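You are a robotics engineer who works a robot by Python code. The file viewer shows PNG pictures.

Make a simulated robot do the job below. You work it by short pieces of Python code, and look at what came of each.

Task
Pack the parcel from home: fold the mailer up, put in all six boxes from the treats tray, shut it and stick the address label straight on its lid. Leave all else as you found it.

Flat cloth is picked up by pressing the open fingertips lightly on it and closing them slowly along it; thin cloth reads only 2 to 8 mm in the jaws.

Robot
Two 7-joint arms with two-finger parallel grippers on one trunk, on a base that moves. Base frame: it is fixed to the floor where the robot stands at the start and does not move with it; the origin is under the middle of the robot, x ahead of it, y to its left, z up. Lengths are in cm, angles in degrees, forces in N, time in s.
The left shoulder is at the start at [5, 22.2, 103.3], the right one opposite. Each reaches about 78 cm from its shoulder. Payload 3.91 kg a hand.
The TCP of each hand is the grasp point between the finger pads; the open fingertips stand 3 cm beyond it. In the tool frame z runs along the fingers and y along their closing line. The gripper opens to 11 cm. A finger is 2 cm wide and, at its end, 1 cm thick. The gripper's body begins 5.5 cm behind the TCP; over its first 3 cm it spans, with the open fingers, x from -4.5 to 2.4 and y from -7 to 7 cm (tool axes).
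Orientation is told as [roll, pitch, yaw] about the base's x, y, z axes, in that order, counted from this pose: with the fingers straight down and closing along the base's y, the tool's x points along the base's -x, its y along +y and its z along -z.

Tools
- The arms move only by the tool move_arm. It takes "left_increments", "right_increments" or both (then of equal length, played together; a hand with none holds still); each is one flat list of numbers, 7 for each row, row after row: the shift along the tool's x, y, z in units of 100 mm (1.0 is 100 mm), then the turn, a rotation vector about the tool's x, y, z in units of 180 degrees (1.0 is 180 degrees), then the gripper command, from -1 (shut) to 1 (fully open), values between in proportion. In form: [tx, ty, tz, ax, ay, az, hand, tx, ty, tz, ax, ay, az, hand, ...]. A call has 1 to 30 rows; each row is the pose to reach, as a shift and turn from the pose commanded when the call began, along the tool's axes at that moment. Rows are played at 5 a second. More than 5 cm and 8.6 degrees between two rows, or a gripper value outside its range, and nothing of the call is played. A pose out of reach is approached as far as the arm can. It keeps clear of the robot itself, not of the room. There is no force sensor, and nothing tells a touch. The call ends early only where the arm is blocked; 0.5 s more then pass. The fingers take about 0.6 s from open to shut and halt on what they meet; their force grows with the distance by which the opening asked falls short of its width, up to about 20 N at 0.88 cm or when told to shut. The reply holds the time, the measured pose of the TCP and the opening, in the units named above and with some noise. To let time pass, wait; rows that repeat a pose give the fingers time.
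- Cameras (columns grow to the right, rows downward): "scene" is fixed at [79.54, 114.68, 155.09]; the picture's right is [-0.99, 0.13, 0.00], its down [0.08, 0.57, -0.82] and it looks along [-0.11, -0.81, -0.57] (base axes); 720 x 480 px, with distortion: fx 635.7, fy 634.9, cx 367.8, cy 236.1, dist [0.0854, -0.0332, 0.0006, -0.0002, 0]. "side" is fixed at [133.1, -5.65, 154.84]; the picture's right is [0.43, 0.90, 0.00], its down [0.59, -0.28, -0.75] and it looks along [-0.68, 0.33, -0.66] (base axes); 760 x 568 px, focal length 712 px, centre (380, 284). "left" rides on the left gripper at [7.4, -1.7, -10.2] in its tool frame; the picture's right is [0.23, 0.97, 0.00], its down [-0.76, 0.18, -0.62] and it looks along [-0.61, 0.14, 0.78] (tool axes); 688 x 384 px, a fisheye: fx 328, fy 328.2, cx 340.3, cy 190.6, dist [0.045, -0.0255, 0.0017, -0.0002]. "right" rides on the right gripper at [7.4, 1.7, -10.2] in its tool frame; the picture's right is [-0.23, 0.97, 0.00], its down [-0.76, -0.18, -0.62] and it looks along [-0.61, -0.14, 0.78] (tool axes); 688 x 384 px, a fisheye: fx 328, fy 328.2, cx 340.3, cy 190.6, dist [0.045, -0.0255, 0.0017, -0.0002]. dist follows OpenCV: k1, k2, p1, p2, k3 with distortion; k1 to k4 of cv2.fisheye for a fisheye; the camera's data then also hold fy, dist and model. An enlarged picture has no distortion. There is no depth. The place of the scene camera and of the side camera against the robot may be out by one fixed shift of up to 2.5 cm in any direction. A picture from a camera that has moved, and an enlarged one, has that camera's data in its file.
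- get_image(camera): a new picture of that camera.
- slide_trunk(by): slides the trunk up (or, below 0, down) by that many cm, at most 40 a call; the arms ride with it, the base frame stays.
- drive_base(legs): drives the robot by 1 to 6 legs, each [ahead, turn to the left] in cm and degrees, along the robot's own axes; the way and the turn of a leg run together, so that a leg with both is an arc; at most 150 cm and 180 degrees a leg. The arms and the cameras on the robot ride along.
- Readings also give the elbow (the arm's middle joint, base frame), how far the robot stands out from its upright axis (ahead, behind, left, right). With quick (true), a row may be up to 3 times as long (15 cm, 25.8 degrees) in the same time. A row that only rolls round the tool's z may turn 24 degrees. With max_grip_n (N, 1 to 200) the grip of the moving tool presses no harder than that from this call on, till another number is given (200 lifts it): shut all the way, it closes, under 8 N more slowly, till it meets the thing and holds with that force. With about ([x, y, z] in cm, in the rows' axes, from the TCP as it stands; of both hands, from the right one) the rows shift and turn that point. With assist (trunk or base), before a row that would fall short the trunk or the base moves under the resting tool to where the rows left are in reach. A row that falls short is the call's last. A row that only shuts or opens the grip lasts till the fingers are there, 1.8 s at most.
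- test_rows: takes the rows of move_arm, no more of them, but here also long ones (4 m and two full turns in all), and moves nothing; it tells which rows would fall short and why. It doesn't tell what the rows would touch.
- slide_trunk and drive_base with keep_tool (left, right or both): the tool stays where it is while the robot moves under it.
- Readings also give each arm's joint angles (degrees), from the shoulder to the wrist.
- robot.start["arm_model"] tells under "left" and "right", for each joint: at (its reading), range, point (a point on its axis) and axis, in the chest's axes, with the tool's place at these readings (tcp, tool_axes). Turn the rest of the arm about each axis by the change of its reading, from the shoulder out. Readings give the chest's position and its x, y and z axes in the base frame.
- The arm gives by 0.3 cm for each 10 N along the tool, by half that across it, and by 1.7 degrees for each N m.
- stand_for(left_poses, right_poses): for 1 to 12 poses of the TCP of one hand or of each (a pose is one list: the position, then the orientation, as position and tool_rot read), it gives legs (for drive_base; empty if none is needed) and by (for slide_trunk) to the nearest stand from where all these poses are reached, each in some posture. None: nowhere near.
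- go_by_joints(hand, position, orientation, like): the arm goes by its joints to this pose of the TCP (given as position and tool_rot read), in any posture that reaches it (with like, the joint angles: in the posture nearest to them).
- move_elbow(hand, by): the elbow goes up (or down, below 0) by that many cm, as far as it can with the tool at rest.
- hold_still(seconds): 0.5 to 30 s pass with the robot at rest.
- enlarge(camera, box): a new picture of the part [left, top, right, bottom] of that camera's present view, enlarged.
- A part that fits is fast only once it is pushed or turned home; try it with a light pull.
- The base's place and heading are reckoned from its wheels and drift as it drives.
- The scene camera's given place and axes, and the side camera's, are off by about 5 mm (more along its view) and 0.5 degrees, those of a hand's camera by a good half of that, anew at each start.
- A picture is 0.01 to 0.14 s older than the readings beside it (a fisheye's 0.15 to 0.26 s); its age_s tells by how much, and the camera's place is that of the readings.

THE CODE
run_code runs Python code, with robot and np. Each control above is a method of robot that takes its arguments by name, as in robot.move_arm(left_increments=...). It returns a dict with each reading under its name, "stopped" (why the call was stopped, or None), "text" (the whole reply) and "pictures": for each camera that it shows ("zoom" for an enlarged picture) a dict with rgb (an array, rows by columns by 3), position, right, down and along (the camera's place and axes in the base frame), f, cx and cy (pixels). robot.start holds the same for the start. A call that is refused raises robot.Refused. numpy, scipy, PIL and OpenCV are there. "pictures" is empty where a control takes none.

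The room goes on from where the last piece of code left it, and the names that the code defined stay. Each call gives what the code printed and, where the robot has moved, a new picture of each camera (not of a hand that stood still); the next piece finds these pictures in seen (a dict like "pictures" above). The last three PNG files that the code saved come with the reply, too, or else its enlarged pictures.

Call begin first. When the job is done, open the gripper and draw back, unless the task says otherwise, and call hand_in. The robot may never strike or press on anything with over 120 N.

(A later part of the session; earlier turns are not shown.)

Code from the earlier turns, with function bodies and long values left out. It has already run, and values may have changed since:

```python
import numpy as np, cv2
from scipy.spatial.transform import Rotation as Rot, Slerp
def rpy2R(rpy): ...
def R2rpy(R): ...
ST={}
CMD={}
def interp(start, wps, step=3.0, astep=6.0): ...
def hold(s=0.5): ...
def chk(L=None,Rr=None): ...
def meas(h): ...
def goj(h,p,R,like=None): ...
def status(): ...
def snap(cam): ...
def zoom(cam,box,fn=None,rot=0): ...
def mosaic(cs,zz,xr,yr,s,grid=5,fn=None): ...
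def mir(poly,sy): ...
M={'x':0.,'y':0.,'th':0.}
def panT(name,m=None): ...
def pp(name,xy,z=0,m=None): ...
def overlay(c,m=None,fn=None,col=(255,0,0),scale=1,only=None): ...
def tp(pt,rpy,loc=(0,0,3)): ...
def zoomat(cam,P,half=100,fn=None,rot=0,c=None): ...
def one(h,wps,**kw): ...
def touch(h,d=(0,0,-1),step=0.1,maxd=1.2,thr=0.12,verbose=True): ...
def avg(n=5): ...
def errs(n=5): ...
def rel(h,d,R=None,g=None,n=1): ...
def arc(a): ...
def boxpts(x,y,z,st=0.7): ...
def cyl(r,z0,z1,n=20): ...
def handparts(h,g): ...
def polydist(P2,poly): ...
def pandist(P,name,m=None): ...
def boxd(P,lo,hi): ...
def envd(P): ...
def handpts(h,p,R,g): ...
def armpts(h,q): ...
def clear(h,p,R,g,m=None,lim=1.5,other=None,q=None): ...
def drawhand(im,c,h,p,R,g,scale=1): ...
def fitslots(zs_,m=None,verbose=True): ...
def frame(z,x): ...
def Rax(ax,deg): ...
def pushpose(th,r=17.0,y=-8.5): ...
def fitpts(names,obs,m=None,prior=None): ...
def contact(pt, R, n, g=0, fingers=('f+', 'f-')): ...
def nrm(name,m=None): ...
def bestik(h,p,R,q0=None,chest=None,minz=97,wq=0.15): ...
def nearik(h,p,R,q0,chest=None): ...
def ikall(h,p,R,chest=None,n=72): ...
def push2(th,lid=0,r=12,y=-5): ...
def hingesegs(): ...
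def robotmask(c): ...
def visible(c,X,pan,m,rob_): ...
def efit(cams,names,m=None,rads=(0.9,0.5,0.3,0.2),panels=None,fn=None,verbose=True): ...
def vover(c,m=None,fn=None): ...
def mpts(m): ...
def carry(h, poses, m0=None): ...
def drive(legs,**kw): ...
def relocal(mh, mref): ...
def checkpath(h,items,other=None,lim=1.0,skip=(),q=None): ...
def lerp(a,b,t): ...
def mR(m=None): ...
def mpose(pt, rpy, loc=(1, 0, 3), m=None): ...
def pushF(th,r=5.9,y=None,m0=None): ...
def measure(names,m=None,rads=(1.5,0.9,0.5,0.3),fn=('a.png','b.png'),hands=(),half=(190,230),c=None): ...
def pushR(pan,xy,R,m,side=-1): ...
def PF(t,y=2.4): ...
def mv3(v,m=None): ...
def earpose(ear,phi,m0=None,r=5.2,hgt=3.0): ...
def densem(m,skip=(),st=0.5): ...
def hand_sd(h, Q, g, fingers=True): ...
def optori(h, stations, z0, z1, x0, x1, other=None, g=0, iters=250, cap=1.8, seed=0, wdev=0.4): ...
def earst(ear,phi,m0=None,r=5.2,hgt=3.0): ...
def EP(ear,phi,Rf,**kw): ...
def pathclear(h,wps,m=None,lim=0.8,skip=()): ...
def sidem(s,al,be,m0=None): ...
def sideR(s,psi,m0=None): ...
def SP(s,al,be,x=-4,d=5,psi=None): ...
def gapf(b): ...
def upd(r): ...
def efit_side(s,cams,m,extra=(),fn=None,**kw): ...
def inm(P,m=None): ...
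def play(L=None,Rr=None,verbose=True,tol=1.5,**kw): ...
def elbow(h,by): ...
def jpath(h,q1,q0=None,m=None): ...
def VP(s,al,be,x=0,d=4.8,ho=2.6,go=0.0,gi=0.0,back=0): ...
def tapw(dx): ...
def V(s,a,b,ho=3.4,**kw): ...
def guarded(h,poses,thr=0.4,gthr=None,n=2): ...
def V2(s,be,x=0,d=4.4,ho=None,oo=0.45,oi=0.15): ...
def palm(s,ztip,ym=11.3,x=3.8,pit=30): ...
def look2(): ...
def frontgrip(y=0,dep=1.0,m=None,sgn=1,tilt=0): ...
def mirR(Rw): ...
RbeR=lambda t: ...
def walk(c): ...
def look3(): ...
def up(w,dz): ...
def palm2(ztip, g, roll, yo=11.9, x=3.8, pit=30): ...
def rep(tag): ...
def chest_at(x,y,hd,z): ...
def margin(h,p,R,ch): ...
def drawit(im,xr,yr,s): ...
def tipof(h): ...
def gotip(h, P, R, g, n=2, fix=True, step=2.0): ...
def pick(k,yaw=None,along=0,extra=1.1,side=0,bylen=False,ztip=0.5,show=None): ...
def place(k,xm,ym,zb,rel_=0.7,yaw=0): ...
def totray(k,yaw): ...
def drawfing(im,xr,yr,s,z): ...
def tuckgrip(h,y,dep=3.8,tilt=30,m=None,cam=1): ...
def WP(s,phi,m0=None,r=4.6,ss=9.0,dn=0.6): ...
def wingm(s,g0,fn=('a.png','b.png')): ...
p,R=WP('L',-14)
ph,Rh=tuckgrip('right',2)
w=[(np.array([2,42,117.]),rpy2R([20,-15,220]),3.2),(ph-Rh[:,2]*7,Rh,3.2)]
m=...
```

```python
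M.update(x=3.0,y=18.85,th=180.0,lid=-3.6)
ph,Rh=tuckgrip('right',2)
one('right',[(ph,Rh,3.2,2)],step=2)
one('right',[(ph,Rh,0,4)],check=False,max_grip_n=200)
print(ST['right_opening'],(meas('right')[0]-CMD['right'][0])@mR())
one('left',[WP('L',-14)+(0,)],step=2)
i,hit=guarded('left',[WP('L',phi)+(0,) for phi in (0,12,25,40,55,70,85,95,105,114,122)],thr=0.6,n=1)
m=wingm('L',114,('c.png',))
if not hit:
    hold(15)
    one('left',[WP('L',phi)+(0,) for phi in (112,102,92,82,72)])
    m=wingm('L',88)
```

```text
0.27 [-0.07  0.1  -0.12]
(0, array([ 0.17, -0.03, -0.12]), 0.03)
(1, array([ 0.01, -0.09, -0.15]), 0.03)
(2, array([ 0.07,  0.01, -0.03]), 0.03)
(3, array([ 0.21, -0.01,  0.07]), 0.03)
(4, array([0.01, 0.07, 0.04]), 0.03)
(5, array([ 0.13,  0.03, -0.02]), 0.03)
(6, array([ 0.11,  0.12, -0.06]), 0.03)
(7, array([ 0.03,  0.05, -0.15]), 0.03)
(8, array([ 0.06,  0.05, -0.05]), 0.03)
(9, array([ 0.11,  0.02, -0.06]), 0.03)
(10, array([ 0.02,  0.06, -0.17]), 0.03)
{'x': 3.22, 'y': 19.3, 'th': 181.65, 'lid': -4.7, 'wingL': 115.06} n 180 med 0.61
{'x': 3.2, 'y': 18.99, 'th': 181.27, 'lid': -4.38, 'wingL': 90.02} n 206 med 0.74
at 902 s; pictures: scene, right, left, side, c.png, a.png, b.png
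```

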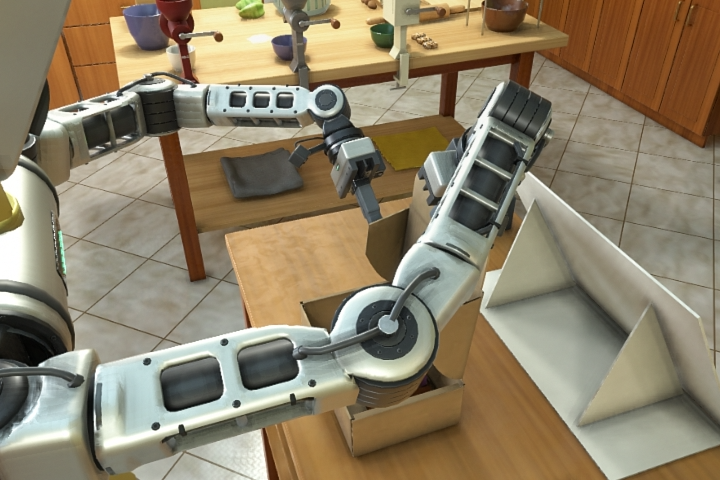

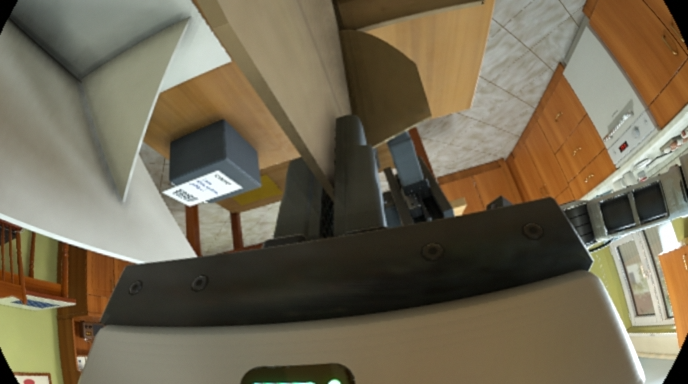

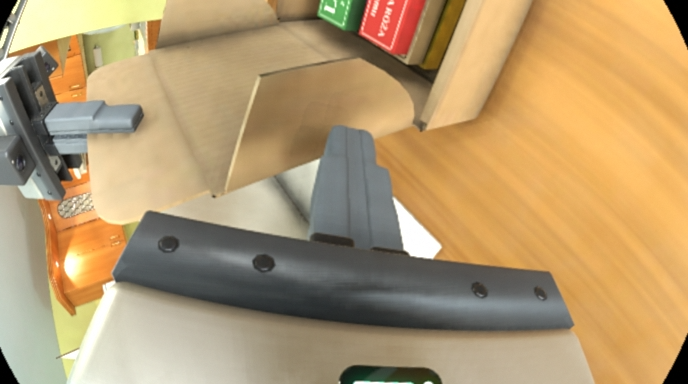

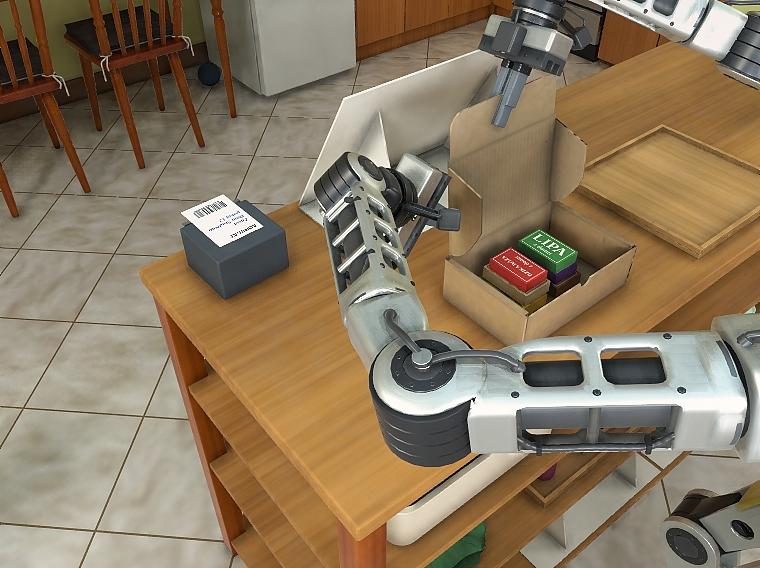

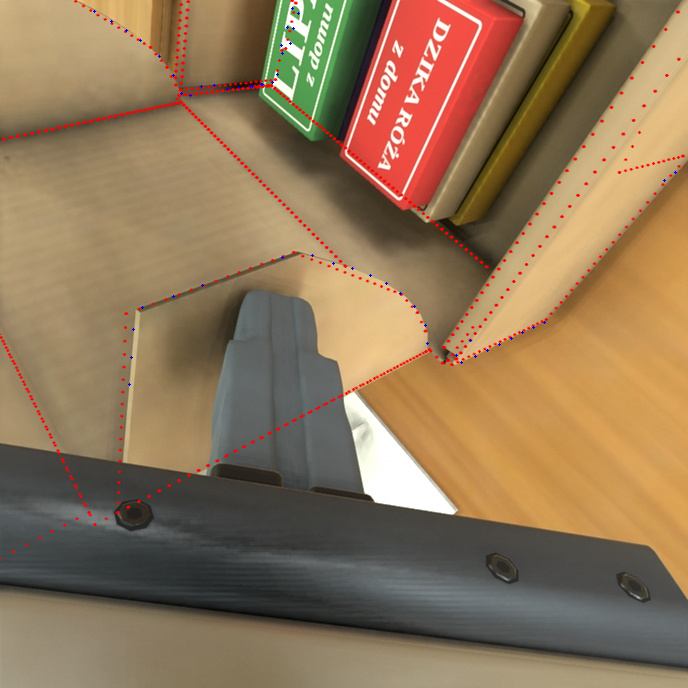

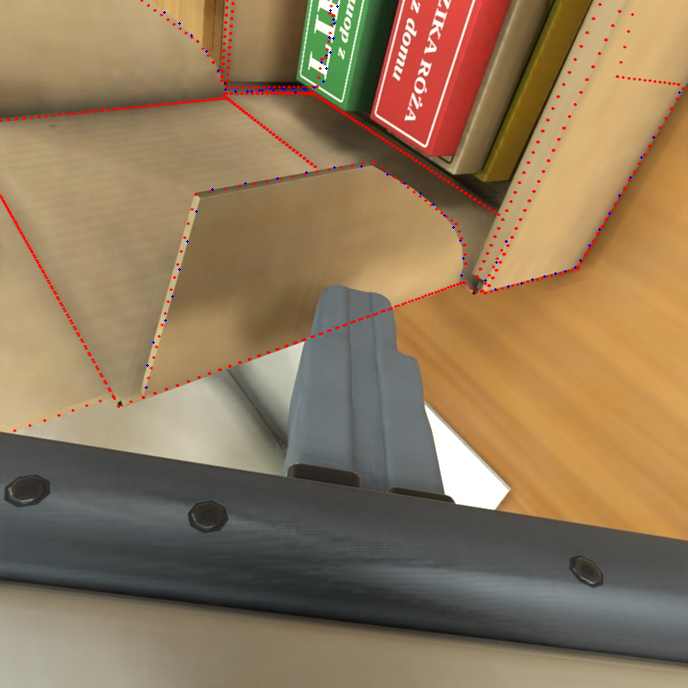

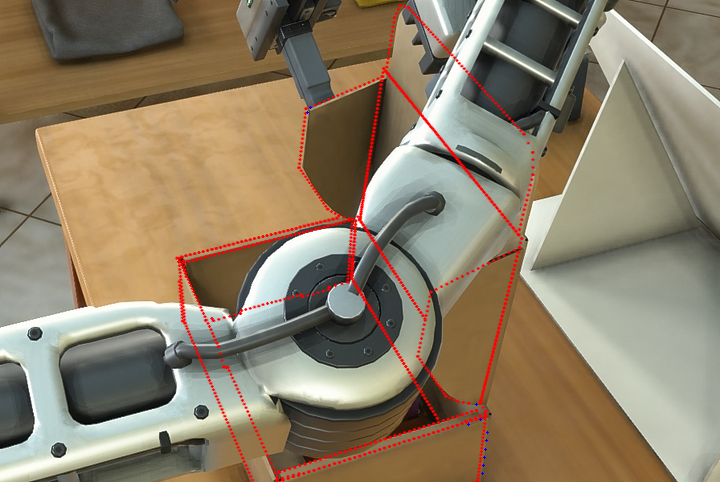

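```python
one('left',[rel('left',mv3([-3,6,2]),None,0)])
M.update(wingL=90,wingR=88)
m=measure(['x','y','th','lid','tuck'],hands=[('left',pp('lid',(18,5),5),190)],fn=None,c=(0,19,96))
M.update(x=m['x'],y=m['y'],th=m['th'],lid=m['lid'])
Mg=dict(M); pg,Rg_=CMD['right'][0].copy(),CMD['right'][1].copy()
def TF(phi,lid=None):
    m=dict(Mg,tuck=phi,lid=Mg['lid'] if lid is None else lid)
    def Tm(m): 
        T=panT('tuck',m); return T
    # the real hinge lies at mid-thickness: turn about the line 0.15 below the panel's top
    Tl=panT('lid',m); Tl0=panT('lid',Mg); D=Tl@np.linalg.inv(Tl0)
    p=D[:3,:3]@pg+D[:3,3]; R=D[:3,:3]@Rg_
    h0=pp('lid',(29.35,0),-0.15,m); ax_=Tl[:3,:3]@np.array([0,-1.,0]); Q=Rot.from_rotvec(ax_*np.radians(phi)).as_matrix()
    return h0+Q@(p-h0),Q@R,m
pl,Rl=frontgrip(7.5,2.0,M,-1)
checkpath('left',[('hold',pl,Rl,0.3,M)],lim=2,skip=('front',))
its=[]
for phi in(0,20,40,60,80,100,112):
    p,R,m=TF(phi,Mg['lid']-phi*0.06); its.append((phi,p,R,0.3,m))
checkpath('right',its,other=(pl,Rl,0.3),lim=2.0,skip=('f+-tuck','f--tuck'))
print(chk(None,interp(CMD['right'],[i[1:4] for i in its],3,6))[1][:400])
```

```text
{'x': 3.22, 'y': 19.08, 'th': 181.18, 'lid': -4.3, 'tuck': -0.94} n 287 med 0.69
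hold [11.1 11.7 89.4] [ 84.  27. -99. 108.  81. -80. -12.] mg 35 elb [ 19. -15. 113.] []
0 [ -6.9  18.3 111.2] [ 90.  12. -63.  54.  98. -93. -40.] mg 22 elb [ 13.  45. 118.] []
20 [ -5.5  18.4 111.1] [ 87.  22. -64.  79.  87. -81. -33.] mg 34 elb [ 13.  50. 116.] []
40 [ -4.2  18.4 110.4] [ 82.  28. -66.  99.  69. -72. -27.] mg 43 elb [ 15.  53. 114.] []
60 [ -3.2  18.4 109.2] [ 76.  33. -69. 112.  45. -65. -20.] mg 32 elb [ 16.  55. 111.] []
80 [ -2.6  18.4 107.7] [ 66.  34. -71. 119.  15. -59. -17.] mg 25 elb [ 17.  56. 107.] []
100 [ -2.6  18.4 105.9] [ 54.  34. -71. 118. -18. -50. -12.] mg 26 elb [ 20.  56. 102.] ['f+-lid 1.8', 'cam-wingR 1.5']
112 [ -2.8  18.4 104.9] [ 47.  33. -70. 113. -40. -44.  -5.] mg 31 elb [22. 56. 99.] ['f+-lid 1.4', 'f--lid 1.9', 'cam-wingR 0.3']
every row is in reach
at 903 s; pictures: scene, left, side, 1375_zoom.png, 1376_zoom.png, 1378_zoom.png
```

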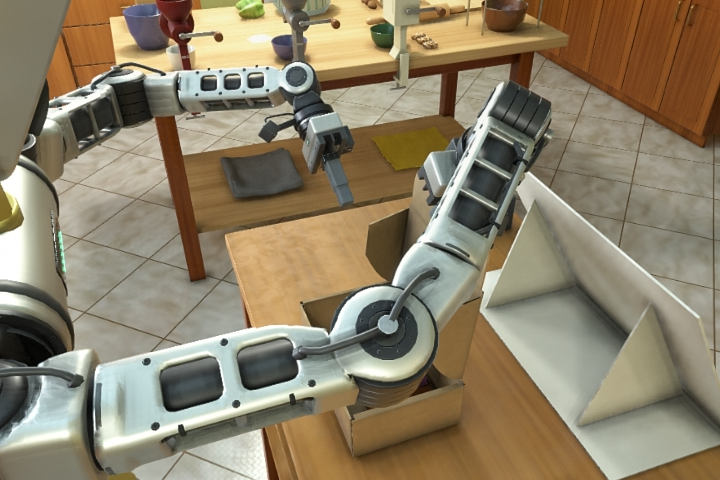

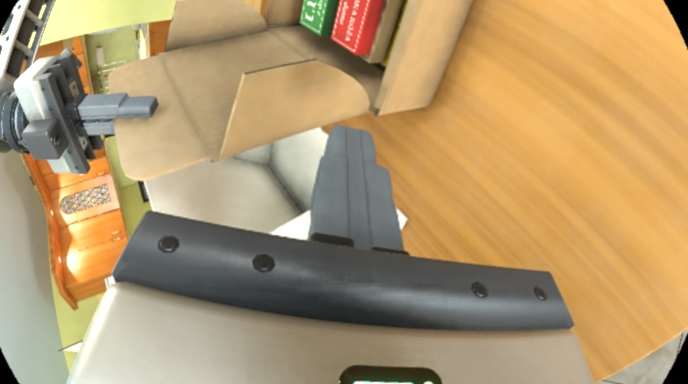

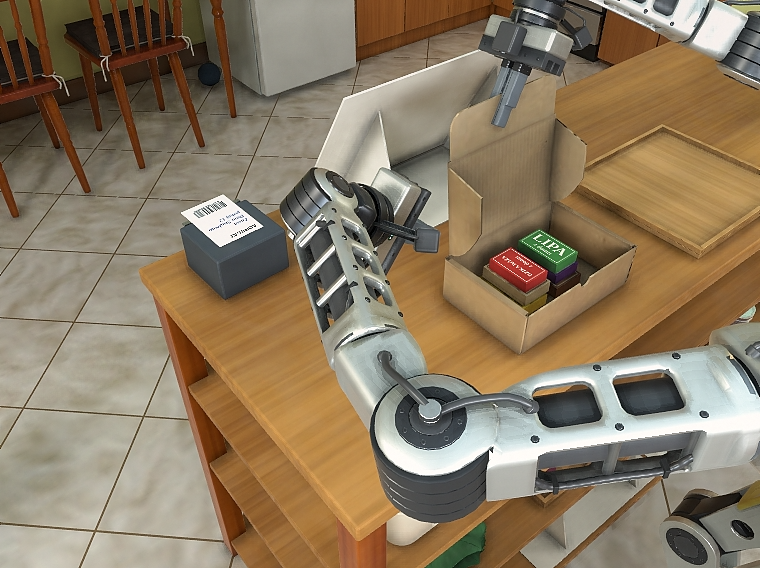

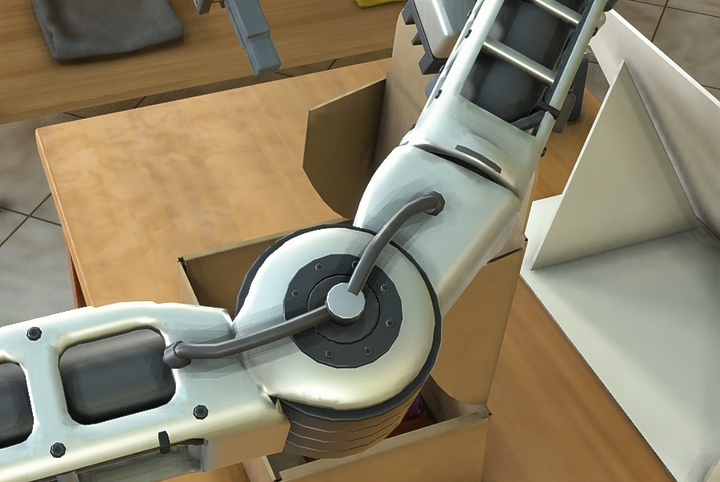

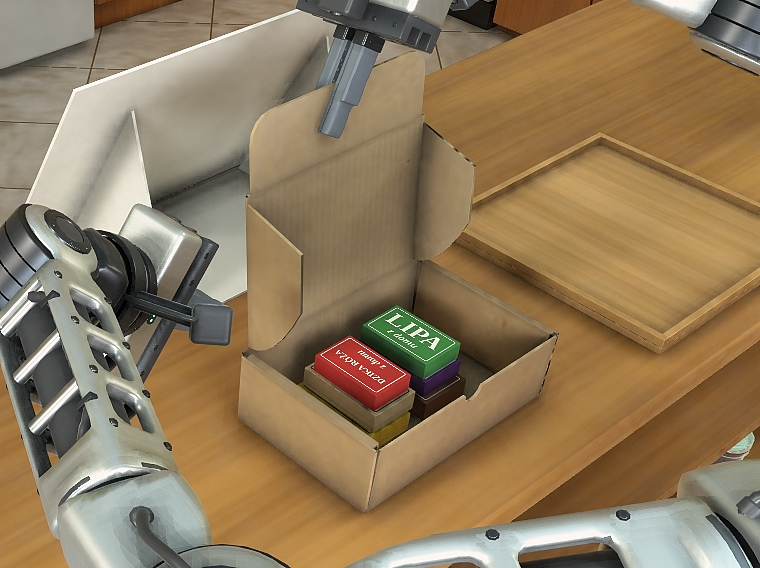

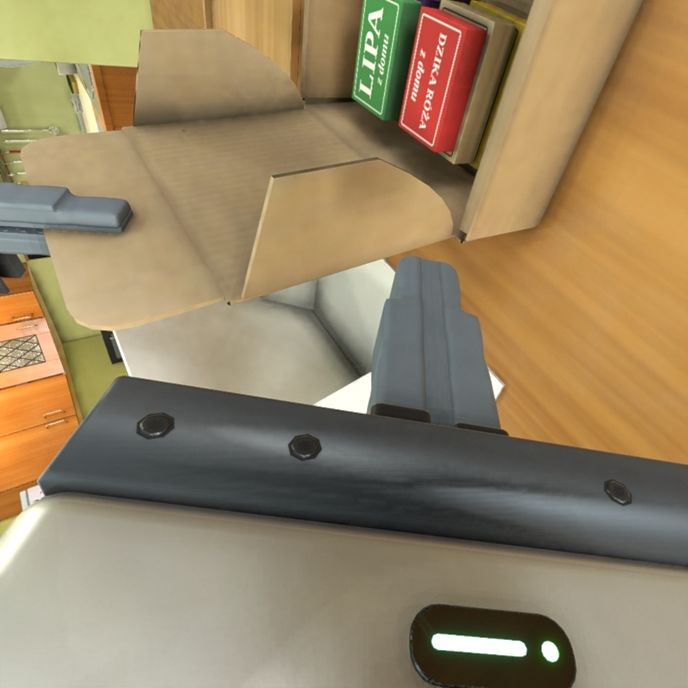

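```python
def TW_(phi): 
    p,R,m=TF(phi,Mg['lid']-phi*0.06); return (p,R,0)
one('right',[rel('right',[0,0,0],None,0,2)],check=False,max_grip_n=10)
i,hit=guarded('right',[TW_(a) for a in range(8,57,8)],thr=0.6,n=1)
m=measure(['x','y','th','lid','tuck'],dict(M,tuck=56,lid=Mg['lid']-3.4),hands=[('left',pp('lid',(20,5),5),190)],fn=('a.png','b.png','c.png'),c=(0,19,96))
print(ST['right_opening'])
```

```text
(0, array([-0.07, -0.13, -0.07]), 0.23)
(1, array([-0.11,  0.01, -0.1 ]), 0.24)
(2, array([-0.11, -0.05, -0.03]), 0.29)
(3, array([-0.17,  0.04, -0.08]), 0.29)
(4, array([-0.23, -0.02, -0.02]), 0.29)
(5, array([-0.15, -0.03, -0.02]), 0.26)
(6, array([-0.08, -0.04,  0.06]), 0.28)
{'x': 2.84, 'y': 18.83, 'th': 179.65, 'lid': -5.48, 'tuck': 56.15} n 261 med 0.57
0.28
at 909 s; pictures: scene, right, side, a.png, b.png, c.png
```

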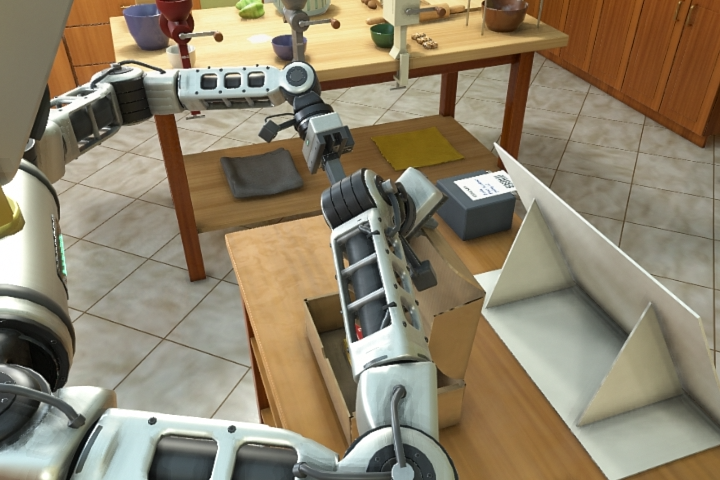

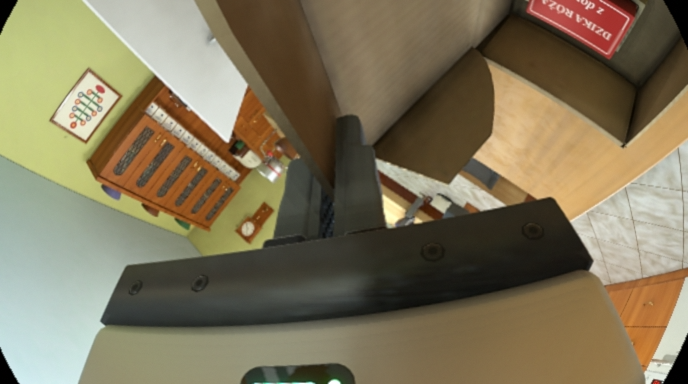

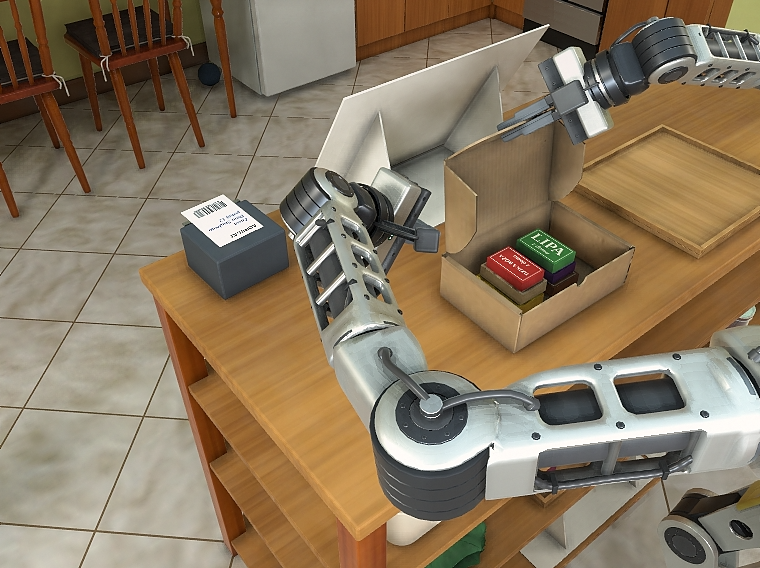

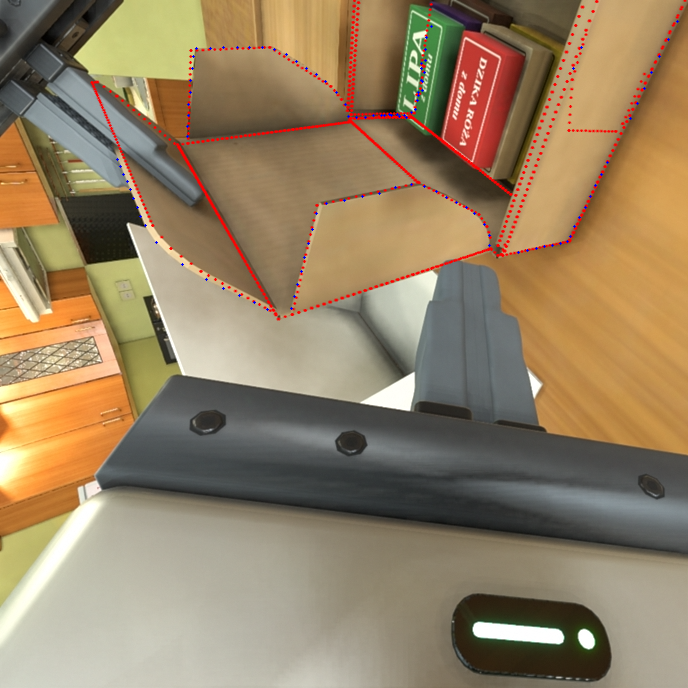

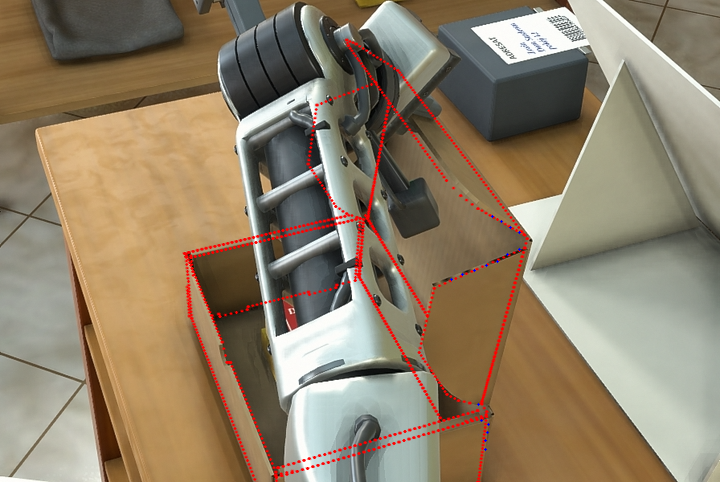

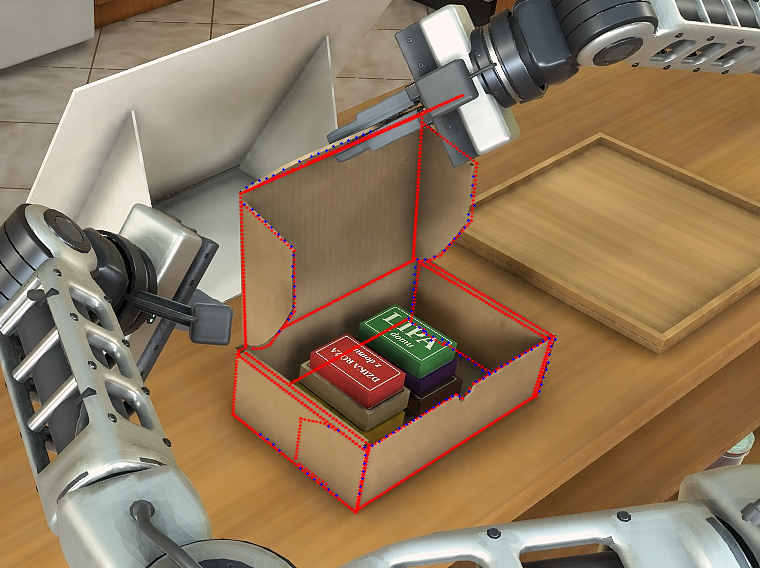

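```python
i,hit=guarded('right',[TW_(a) for a in range(64,105,8)],thr=0.6,n=1)
m=measure(['x','y','th','lid','tuck'],dict(m,tuck=104,lid=m['lid']-2),hands=[('left',pp('lid',(20,5),5),190)],fn=('c.png',),c=(0,19,96))
if not hit:
    hold(12)
    one('right',[TW_(a) for a in (96,88,80,76)])
    one('right',[rel('right',[0,0,0],None,3.5,3)],check=False,max_grip_n=200)
    m=measure(['x','y','th','lid','tuck'],dict(m,tuck=76),hands=[('left',pp('lid',(20,5),5),190)],fn=('a.png','b.png'),c=(0,19,96))
status()
```

```text
(0, array([-0.25, -0.03, -0.03]), 0.28)
(1, array([-0.21, -0.11, -0.02]), 0.27)
(2, array([-0.2 ,  0.01, -0.08]), 0.27)
(3, array([-0.28,  0.04, -0.08]), 0.27)
(4, array([-0.22, -0.07,  0.01]), 0.28)
(5, array([-0.21, -0.07, -0.07]), 0.28)
{'x': 2.76, 'y': 18.89, 'th': 179.16, 'lid': -9.09, 'tuck': 105.51} n 264 med 0.56
{'x': 2.77, 'y': 18.87, 'th': 179.2, 'lid': -7.36, 'tuck': 78.35} n 294 med 0.61
left p [  0.85  -2.6  103.83] rpy [ -53.1   -3.1 -175.6] open 0.03 err [-0.06  0.04 -0.16] J [79.2, 57.4, -76.8, 85.0, 132.1, -69.3, 17.4] elb [ 30. -27. 114.]
right p [ -2.63  18.26 107.78] rpy [-68.6 -12.9 -61. ] open 3.46 err [ 0.05 -0.18 -0.24] J [72.7, 35.2, -75.0, 118.3, 22.1, -59.0, -13.6] elb [ 17.  56. 109.]
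base [  48.91   21.03 -175.63] chest z 116.64 t 928.6
at 929 s; pictures: scene, right, side, c.png, a.png, b.png
```

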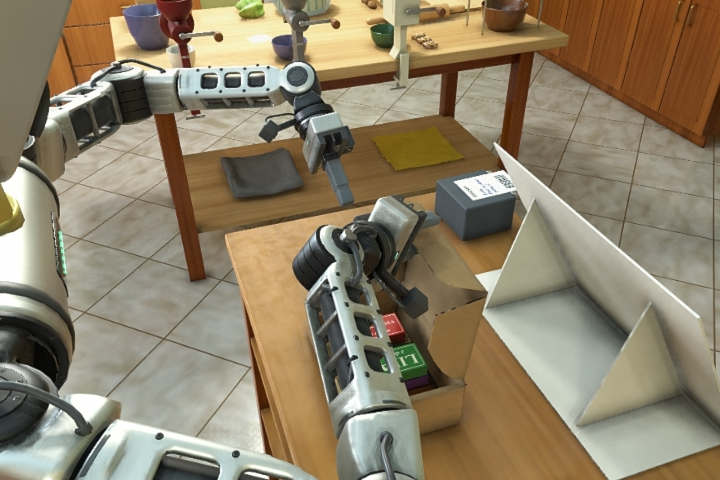

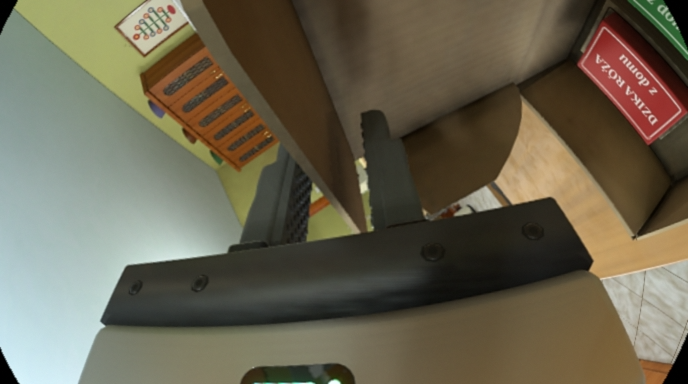

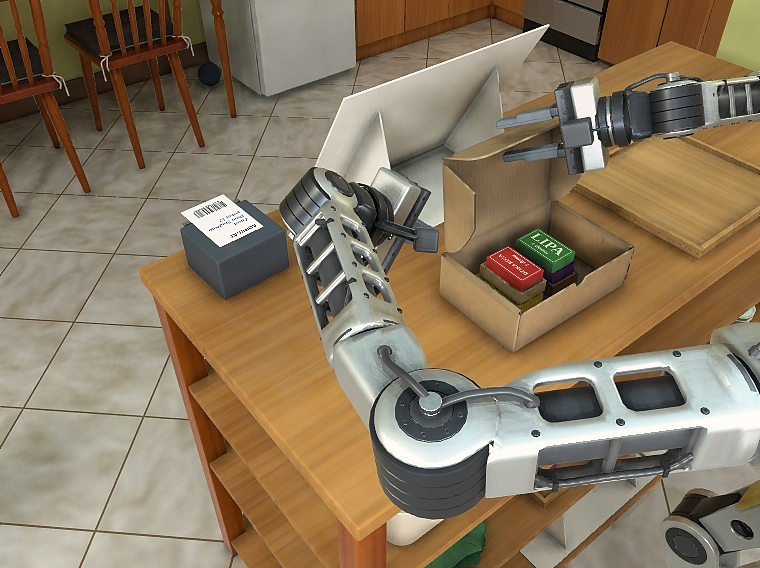

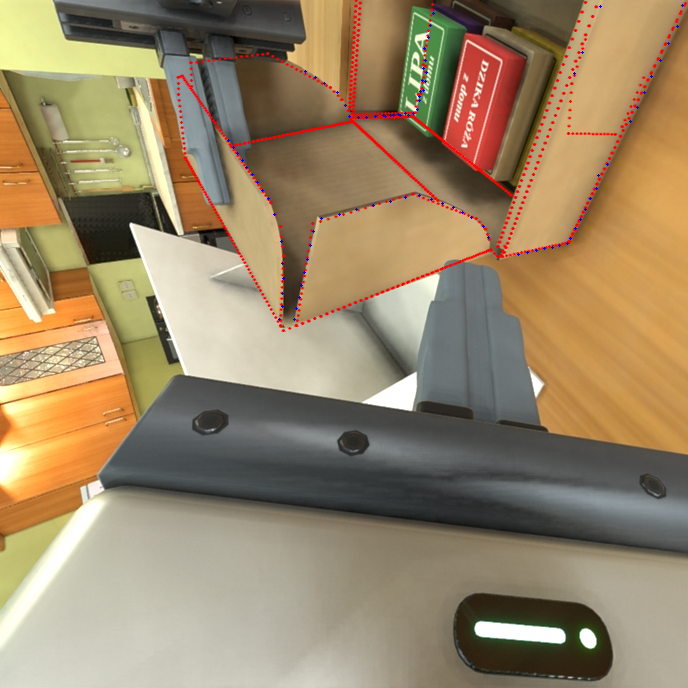

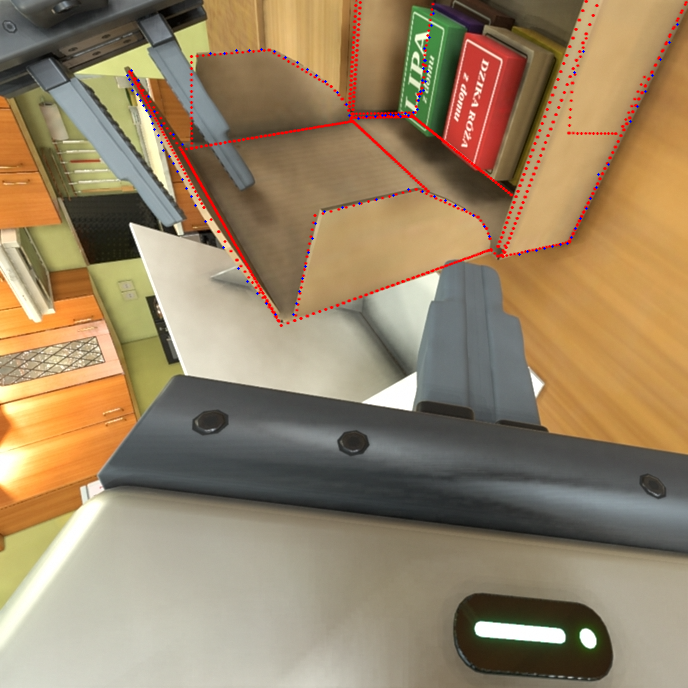

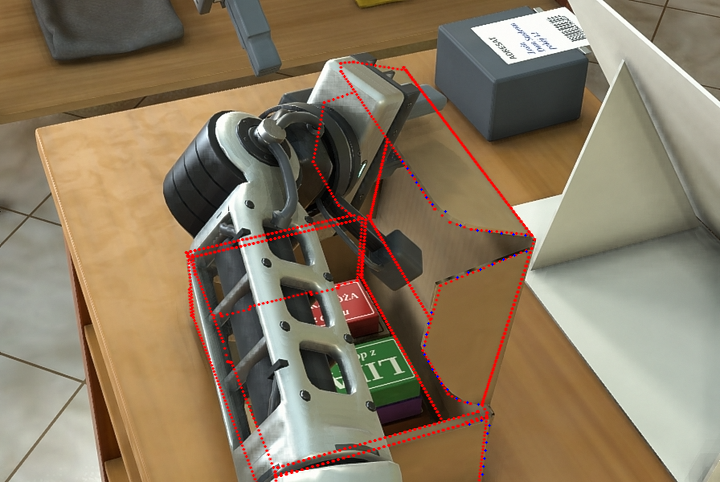

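```python
M.update({k:m[k] for k in ['x','y','th','lid','tuck']})
w=[(CMD['right'][0]-CMD['right'][1][:,2]*7,None,3.5),(CMD['right'][0]-CMD['right'][1][:,2]*7+mv3([0,-10,5]),None,0)]
pathclear('right',w); one('right',w)
def lidm(th_,phi=None,m0=None):
    m=dict(m0 or M); m['lid']=180-m['back']-th_
    if phi is not None: m['tuck']=phi
    return m
def LP(th_,s=12.3,y=-5,m0=None):
    # th_: lid's angle above level
    m=lidm(th_,m0=m0); t=np.clip((100-th_)/100,0,1)
    R=mR(m)@frame(lerp([-0.15,0.78,-0.6],[0.05,0.55,-0.83],t),(-1,0,0))
    return contact(pp('lid',(14.7+s,y),-0.3,m),R,nrm('lid',m)),R
def KP(th_,phi,r=4.0,y=4,z=(0.62,-0.55,-0.56),m0=None):
    m=lidm(th_,phi,m0); R=mR(m)@frame(z,(0,0.5,1))
    return contact(pp('tuck',(29.35+r,y),-0.3,m),R,nrm('tuck',m)),R
print(180-M['back']-M['lid'])
checkpath('right',[(a,)+LP(a)+(0,lidm(a)) for a in(106,99,85,70,50,28,10,0)],lim=1.5)
for z in[(0.62,-0.55,-0.56),(0.5,-0.75,-0.42)]:
  checkpath('left',[((a,ph_),)+KP(a,ph_,z=z)+(0,lidm(a,max(ph_,78))) for a,ph_ in[(29,45),(29,78),(29,104),(21,104)]],other=LP(25)+(0,),lim=1.5)
```

```text
right path clearance min 1.4 at 2/19 
99.36266015135824
106 [-10.2  26.5 104.5] [ 74.  21. -49.  49. 106. -90.  25.] mg 25 elb [ 14.  50. 110.] ['f+-lid 0.0', 'f+-tuck 0.1', 'f--lid 0.1', 'f--tuck 0.4', 'f--wingR 0.9']
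99 [ -8.7  26.4 105.1] [ 72.  24. -47.  56. 106. -89.  29.] mg 26 elb [ 15.  51. 109.] ['f+-lid 0.0', 'f+-tuck 0.4', 'f--lid 0.1', 'f--tuck 0.6', 'f--wingR 1.1']
85 [ -5.6  26.1 105.7] [ 68.  29. -47.  71. 104. -87.  39.] mg 28 elb [ 16.  54. 108.] ['f+-lid 0.1', 'f+-tuck 0.8', 'f--lid 0.0', 'f--tuck 1.0']
70 [ -2.4  25.7 105.5] [ 66.  33. -48.  84. 102. -84.  47.] mg 31 elb [ 17.  56. 108.] ['f+-lid 0.2', 'f+-tuck 1.3', 'f--lid 0.0', 'f--tuck 1.4']
50 [  1.5  25.4 103.8] [ 63.  38. -50.  97.  98. -80.  55.] mg 35 elb [ 19.  58. 107.] ['f+-lid 0.4', 'f--lid 0.0']
28 [  4.7  25.1 100.4] [ 59.  41. -53. 108.  90. -77.  62.] mg 36 elb [ 20.  59. 106.] ['f+-lid 0.6', 'f--lid 0.0']
10 [ 6.5 24.9 97. ] [ 55.  42. -55. 113.  83. -75.  66.] mg 31 elb [ 21.  60. 104.] ['f+-lid 0.6', 'f--lid 0.0']
0 [ 7.3 24.8 94.8] [ 53.  42. -57. 114.  78. -74.  67.] mg 30 elb [ 22.  60. 104.] ['f+-lid 0.6', 'f--lid 0.0']
(29, 45) [ 13.1  13.7 100.6] [  89.   52. -104.  144.   26.  -49.  -80.] mg 0 elb [ 27. -25. 116.] []
(29, 78) [13.  13.8 97.7] [  83.   51. -106.  142.   18.  -49.  -79.] mg 2 elb [ 27. -25. 114.] ['f+-tuck 0.5', 'f--tuck 0.0']
(29, 104) [12.  13.7 96.1] [  80.   51. -106.  138.   16.  -46.  -80.] mg 6 elb [ 27. -25. 113.] ['f+-tuck 0.5', 'f--tuck 0.0']
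(21, 104) [12.3 13.7 94. ] [  76.   51. -107.  137.   11.  -46.  -79.] mg 7 elb [ 28. -25. 111.] ['f+-front 0.6', 'f+-tuck 0.4', 'f--front 0.1', 'f--tuck 0.0']
(29, 45) [ 13.2  13.1 100.2] [ 114.   51. -138.  139.  158.   21.  130.] mg 5 elb [ 29. -25. 123.] []
(29, 78) [12.5 13.1 97.9] [ 108.   50. -137.  135.  152.   22.  133.] mg 9 elb [ 28. -25. 121.] ['f+-tuck 0.7', 'f--tuck 0.0']
(29, 104) [11.7 13.  95.7] [ 101.   51. -134.  132.  149.   20.  132.] mg 12 elb [ 27. -25. 119.] ['f+-tuck 0.8', 'f--tuck 0.0']
(21, 104) [12.1 12.9 93.5] [  96.   50. -134.  130.  144.   22.  134.] mg 13 elb [ 27. -25. 117.] ['f+-front 0.5', 'f+-tuck 0.7', 'f--front 0.0', 'f--tuck 0.0']
at 930 s; pictures: scene, right, side
```

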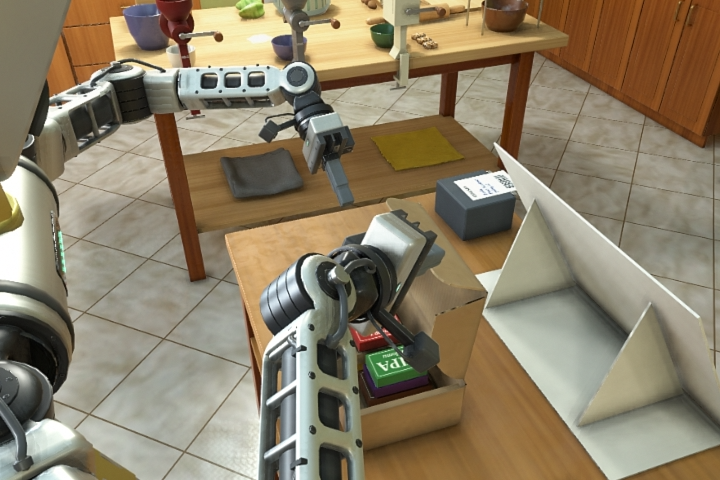

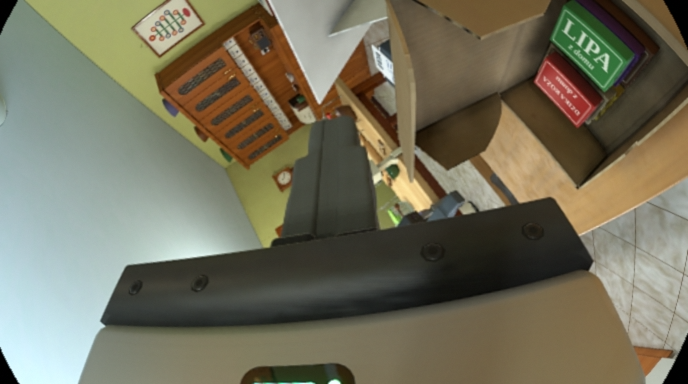

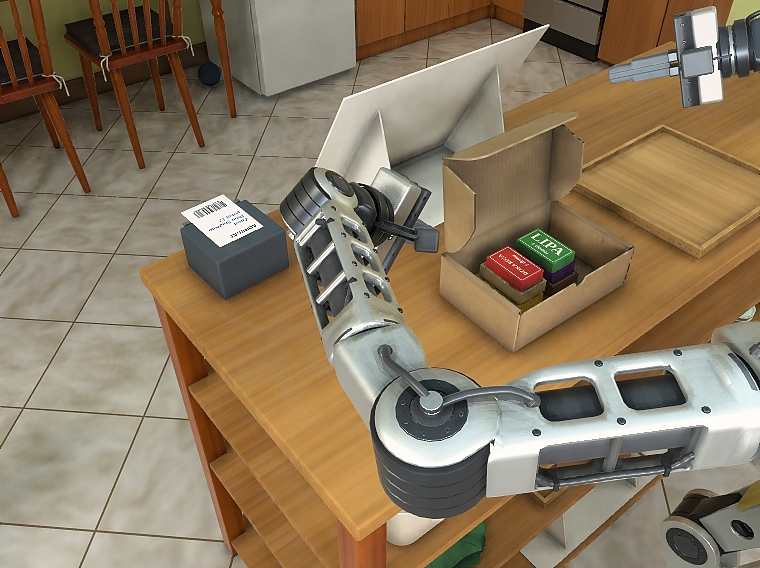

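```python
def LP(th_,s=12.3,y=-5,m0=None):
    m=lidm(th_,m0=m0); t=np.clip((100-th_)/100,0,1)
    R=mR(m)@frame(lerp([-0.3,0.77,-0.56],[0.05,0.55,-0.83],t),(-1,0,0))
    return contact(pp('lid',(14.7+s,y),-0.3,m),R,nrm('lid',m)),R
def KP(th_,phi,r=3.4,y=4,z=(0.36,-0.82,-0.44),m0=None):
    m=lidm(th_,phi,m0); R=mR(m)@frame(z,(-1,0,0))
    return contact(pp('tuck',(29.35+r,y),-0.3,m),R,nrm('tuck',m)),R
checkpath('right',[(a,)+LP(a)+(0,lidm(min(a,99.4))) for a in(107,99,70,28,0)],lim=1.5)
checkpath('left',[((a,ph_),)+KP(a,ph_)+(0,lidm(a,max(ph_,78))) for a,ph_ in[(29,45),(29,78),(29,104),(21,104)]],other=LP(25)+(0,),lim=1.5)
pv=pp('base',(-6,4),21); Rv=mR()@frame((0.42,-0.25,-0.87),(-1,0,0))
w=[(pp('base',(-4,16),21),None,8),(pv,Rv,11)]
p,R=LP(108)
wr=[(pp('base',(3,-22),25),R,0),(p+mv3([0.5,-14,3]),R,0),(p+mv3([0.5,-3,1]),R,0)]
pathclear('right',wr); one('right',wr)
pathclear('left',w); one('left',w)
m=measure(['x','y','th','lid','tuck','wingL','wingR'],hands=[('left',pp('lid',(18,0),3),190),('right',pp('lid',(20,-8),3),190)],fn=('a.png','b.png','c.png'),c=(0,19,96))
```

```text
107 [-10.8  26.4 104.2] [  82.    8.  -36.   17.   93. -104.    9.] mg 11 elb [ 12.  43. 114.] []
99 [ -9.1  26.3 104.9] [  74.   13.  -34.   37.   95. -104.   20.] mg 11 elb [ 13.  46. 110.] ['f+-lid 0.0', 'f+-tuck 0.8', 'f--lid 0.1', 'f--tuck 1.2']
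70 [ -2.7  25.7 105.3] [ 61.  22. -32.  76.  93. -99.  43.] mg 16 elb [ 16.  51. 104.] ['f+-lid 0.3', 'f+-tuck 1.4', 'f--lid 0.0']
28 [  4.6  25.1 100.4] [ 48.  30. -35. 105.  82. -92.  59.] mg 23 elb [ 21.  55. 100.] ['f+-lid 0.6', 'f--lid 0.0']
0 [ 7.3 24.8 94.8] [ 39.  32. -39. 114.  69. -88.  63.] mg 27 elb [23. 56. 98.] ['f+-lid 0.6', 'f--lid 0.0']
(29, 45) [ 12.5  12.8 100.1] [ 54.  61. -69. 132.  78. -29.  70.] mg 12 elb [ 34. -28. 108.] ['f+-tuck 1.5']
(29, 78) [12.2 13.  98.1] [ 51.  60. -70. 130.  77. -28.  68.] mg 14 elb [ 34. -27. 107.] ['f+-tuck 0.0', 'f--tuck 0.6']
(29, 104) [11.  12.8 96.9] [ 51.  58. -70. 126.  80. -27.  63.] mg 18 elb [ 34. -27. 106.] ['f+-tuck 0.0', 'f--tuck 0.2']
(21, 104) [11.4 12.7 94.7] [ 47.  58. -71. 125.  79. -25.  60.] mg 19 elb [ 34. -27. 105.] ['f+-front 1.0', 'f+-tuck 0.0', 'f--tuck 0.1']
right path clearance min 2.0 at 60/61 
right hand would fall short: row 26, 27, 28, 29, 30 (row 26: joint 6 at its end (1 is at the shoulder); short by 1.9 cm and 0.0 degrees; no clear posture reaches the last pose from here; it does with the base 10.0 cm ahead and 0.0 to the left; it does with the tool turned by [-1.0, 9.0, -12.0] degrees about the base axes; with assist the robot looks for a place from which the rows are in reach)
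Traceback (most recent call last):
  File "code168", line 14, in <module>
    pathclear('right',wr); one('right',wr)
                           ~~~^^^^^^^^^^^^
  File "code27", line 2, in one
    def one(h,wps,**kw): return mv(**{h:wps},**kw)
                                ~~^^^^^^^^^^^^^^^^
  File "code22", line 14, in mv
    if not ok: print(t); raise RuntimeError('not in reach, nothing moved')
                         ^^^^^^^^^^^^^^^^^^^^^^^^^^^^^^^^^^^^^^^^^^^^^^^^^
RuntimeError: not in reach, nothing moved
at 930 s; pictures: scene, side
```

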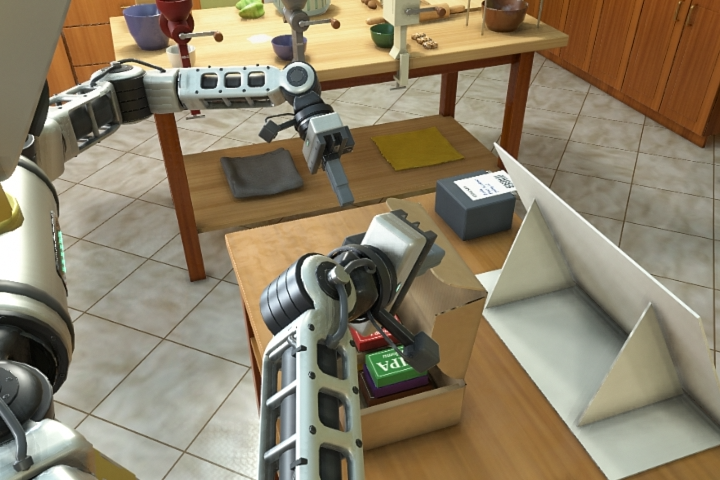

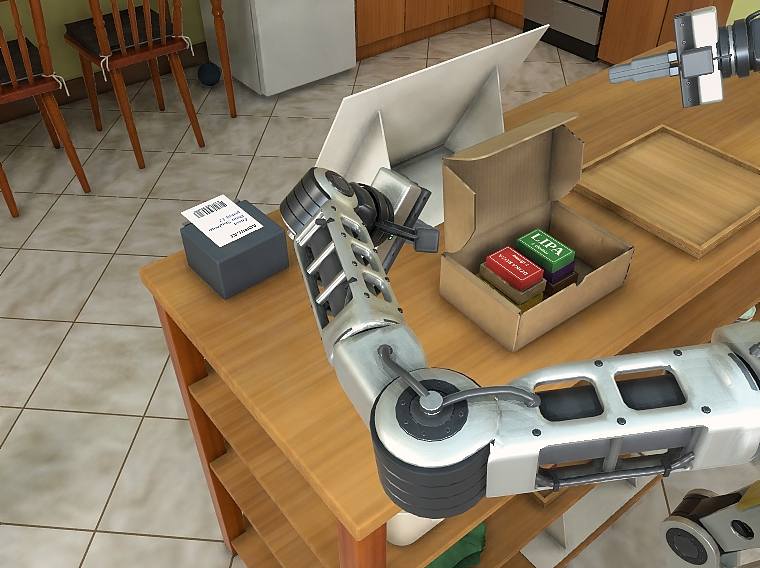

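```python
def LP(th_,s=12.3,y=-6,m0=None):
    m=lidm(th_,m0=m0); t=np.clip((100-th_)/100,0,1)
    R=mR(m)@frame(lerp([-0.12,0.8,-0.58],[0.05,0.55,-0.83],t),(-1,0,0))
    return contact(pp('lid',(14.7+s,y),-0.3,m),R,nrm('lid',m)),R
p,R=LP(107)
wr=[(pp('base',(3,-20),23),R,0),(p+mv3([0.2,-8,0]),R,0),(p+mv3([0,-2,0]),R,0)]
d=pathclear('right',wr+[(p,R,0)]); print(chk(None,interp(CMD['right'],wr+[LP(a)+(0,) for a in range(107,-3,-5)],3,6))[1][:300])
one('right',wr)
pathclear('left',w); one('left',w)
m=measure(['x','y','th','lid','tuck','wingL','wingR'],hands=[('left',pp('lid',(18,0),3),190),('right',pp('lid',(20,-8),3),190)],fn=('a.png','b.png','c.png'),c=(0,19,96))
```

```text
right path clearance min 1.7 at 54/57 
every row is in reach
left path clearance min 5.2 at 3/21 
{'x': 2.75, 'y': 18.7, 'th': 179.05, 'lid': -8.02, 'tuck': 80.33, 'wingL': 93.29, 'wingR': 91.24} n 271 med 0.52
at 940 s; pictures: scene, right, left, side, a.png, b.png, c.png
```

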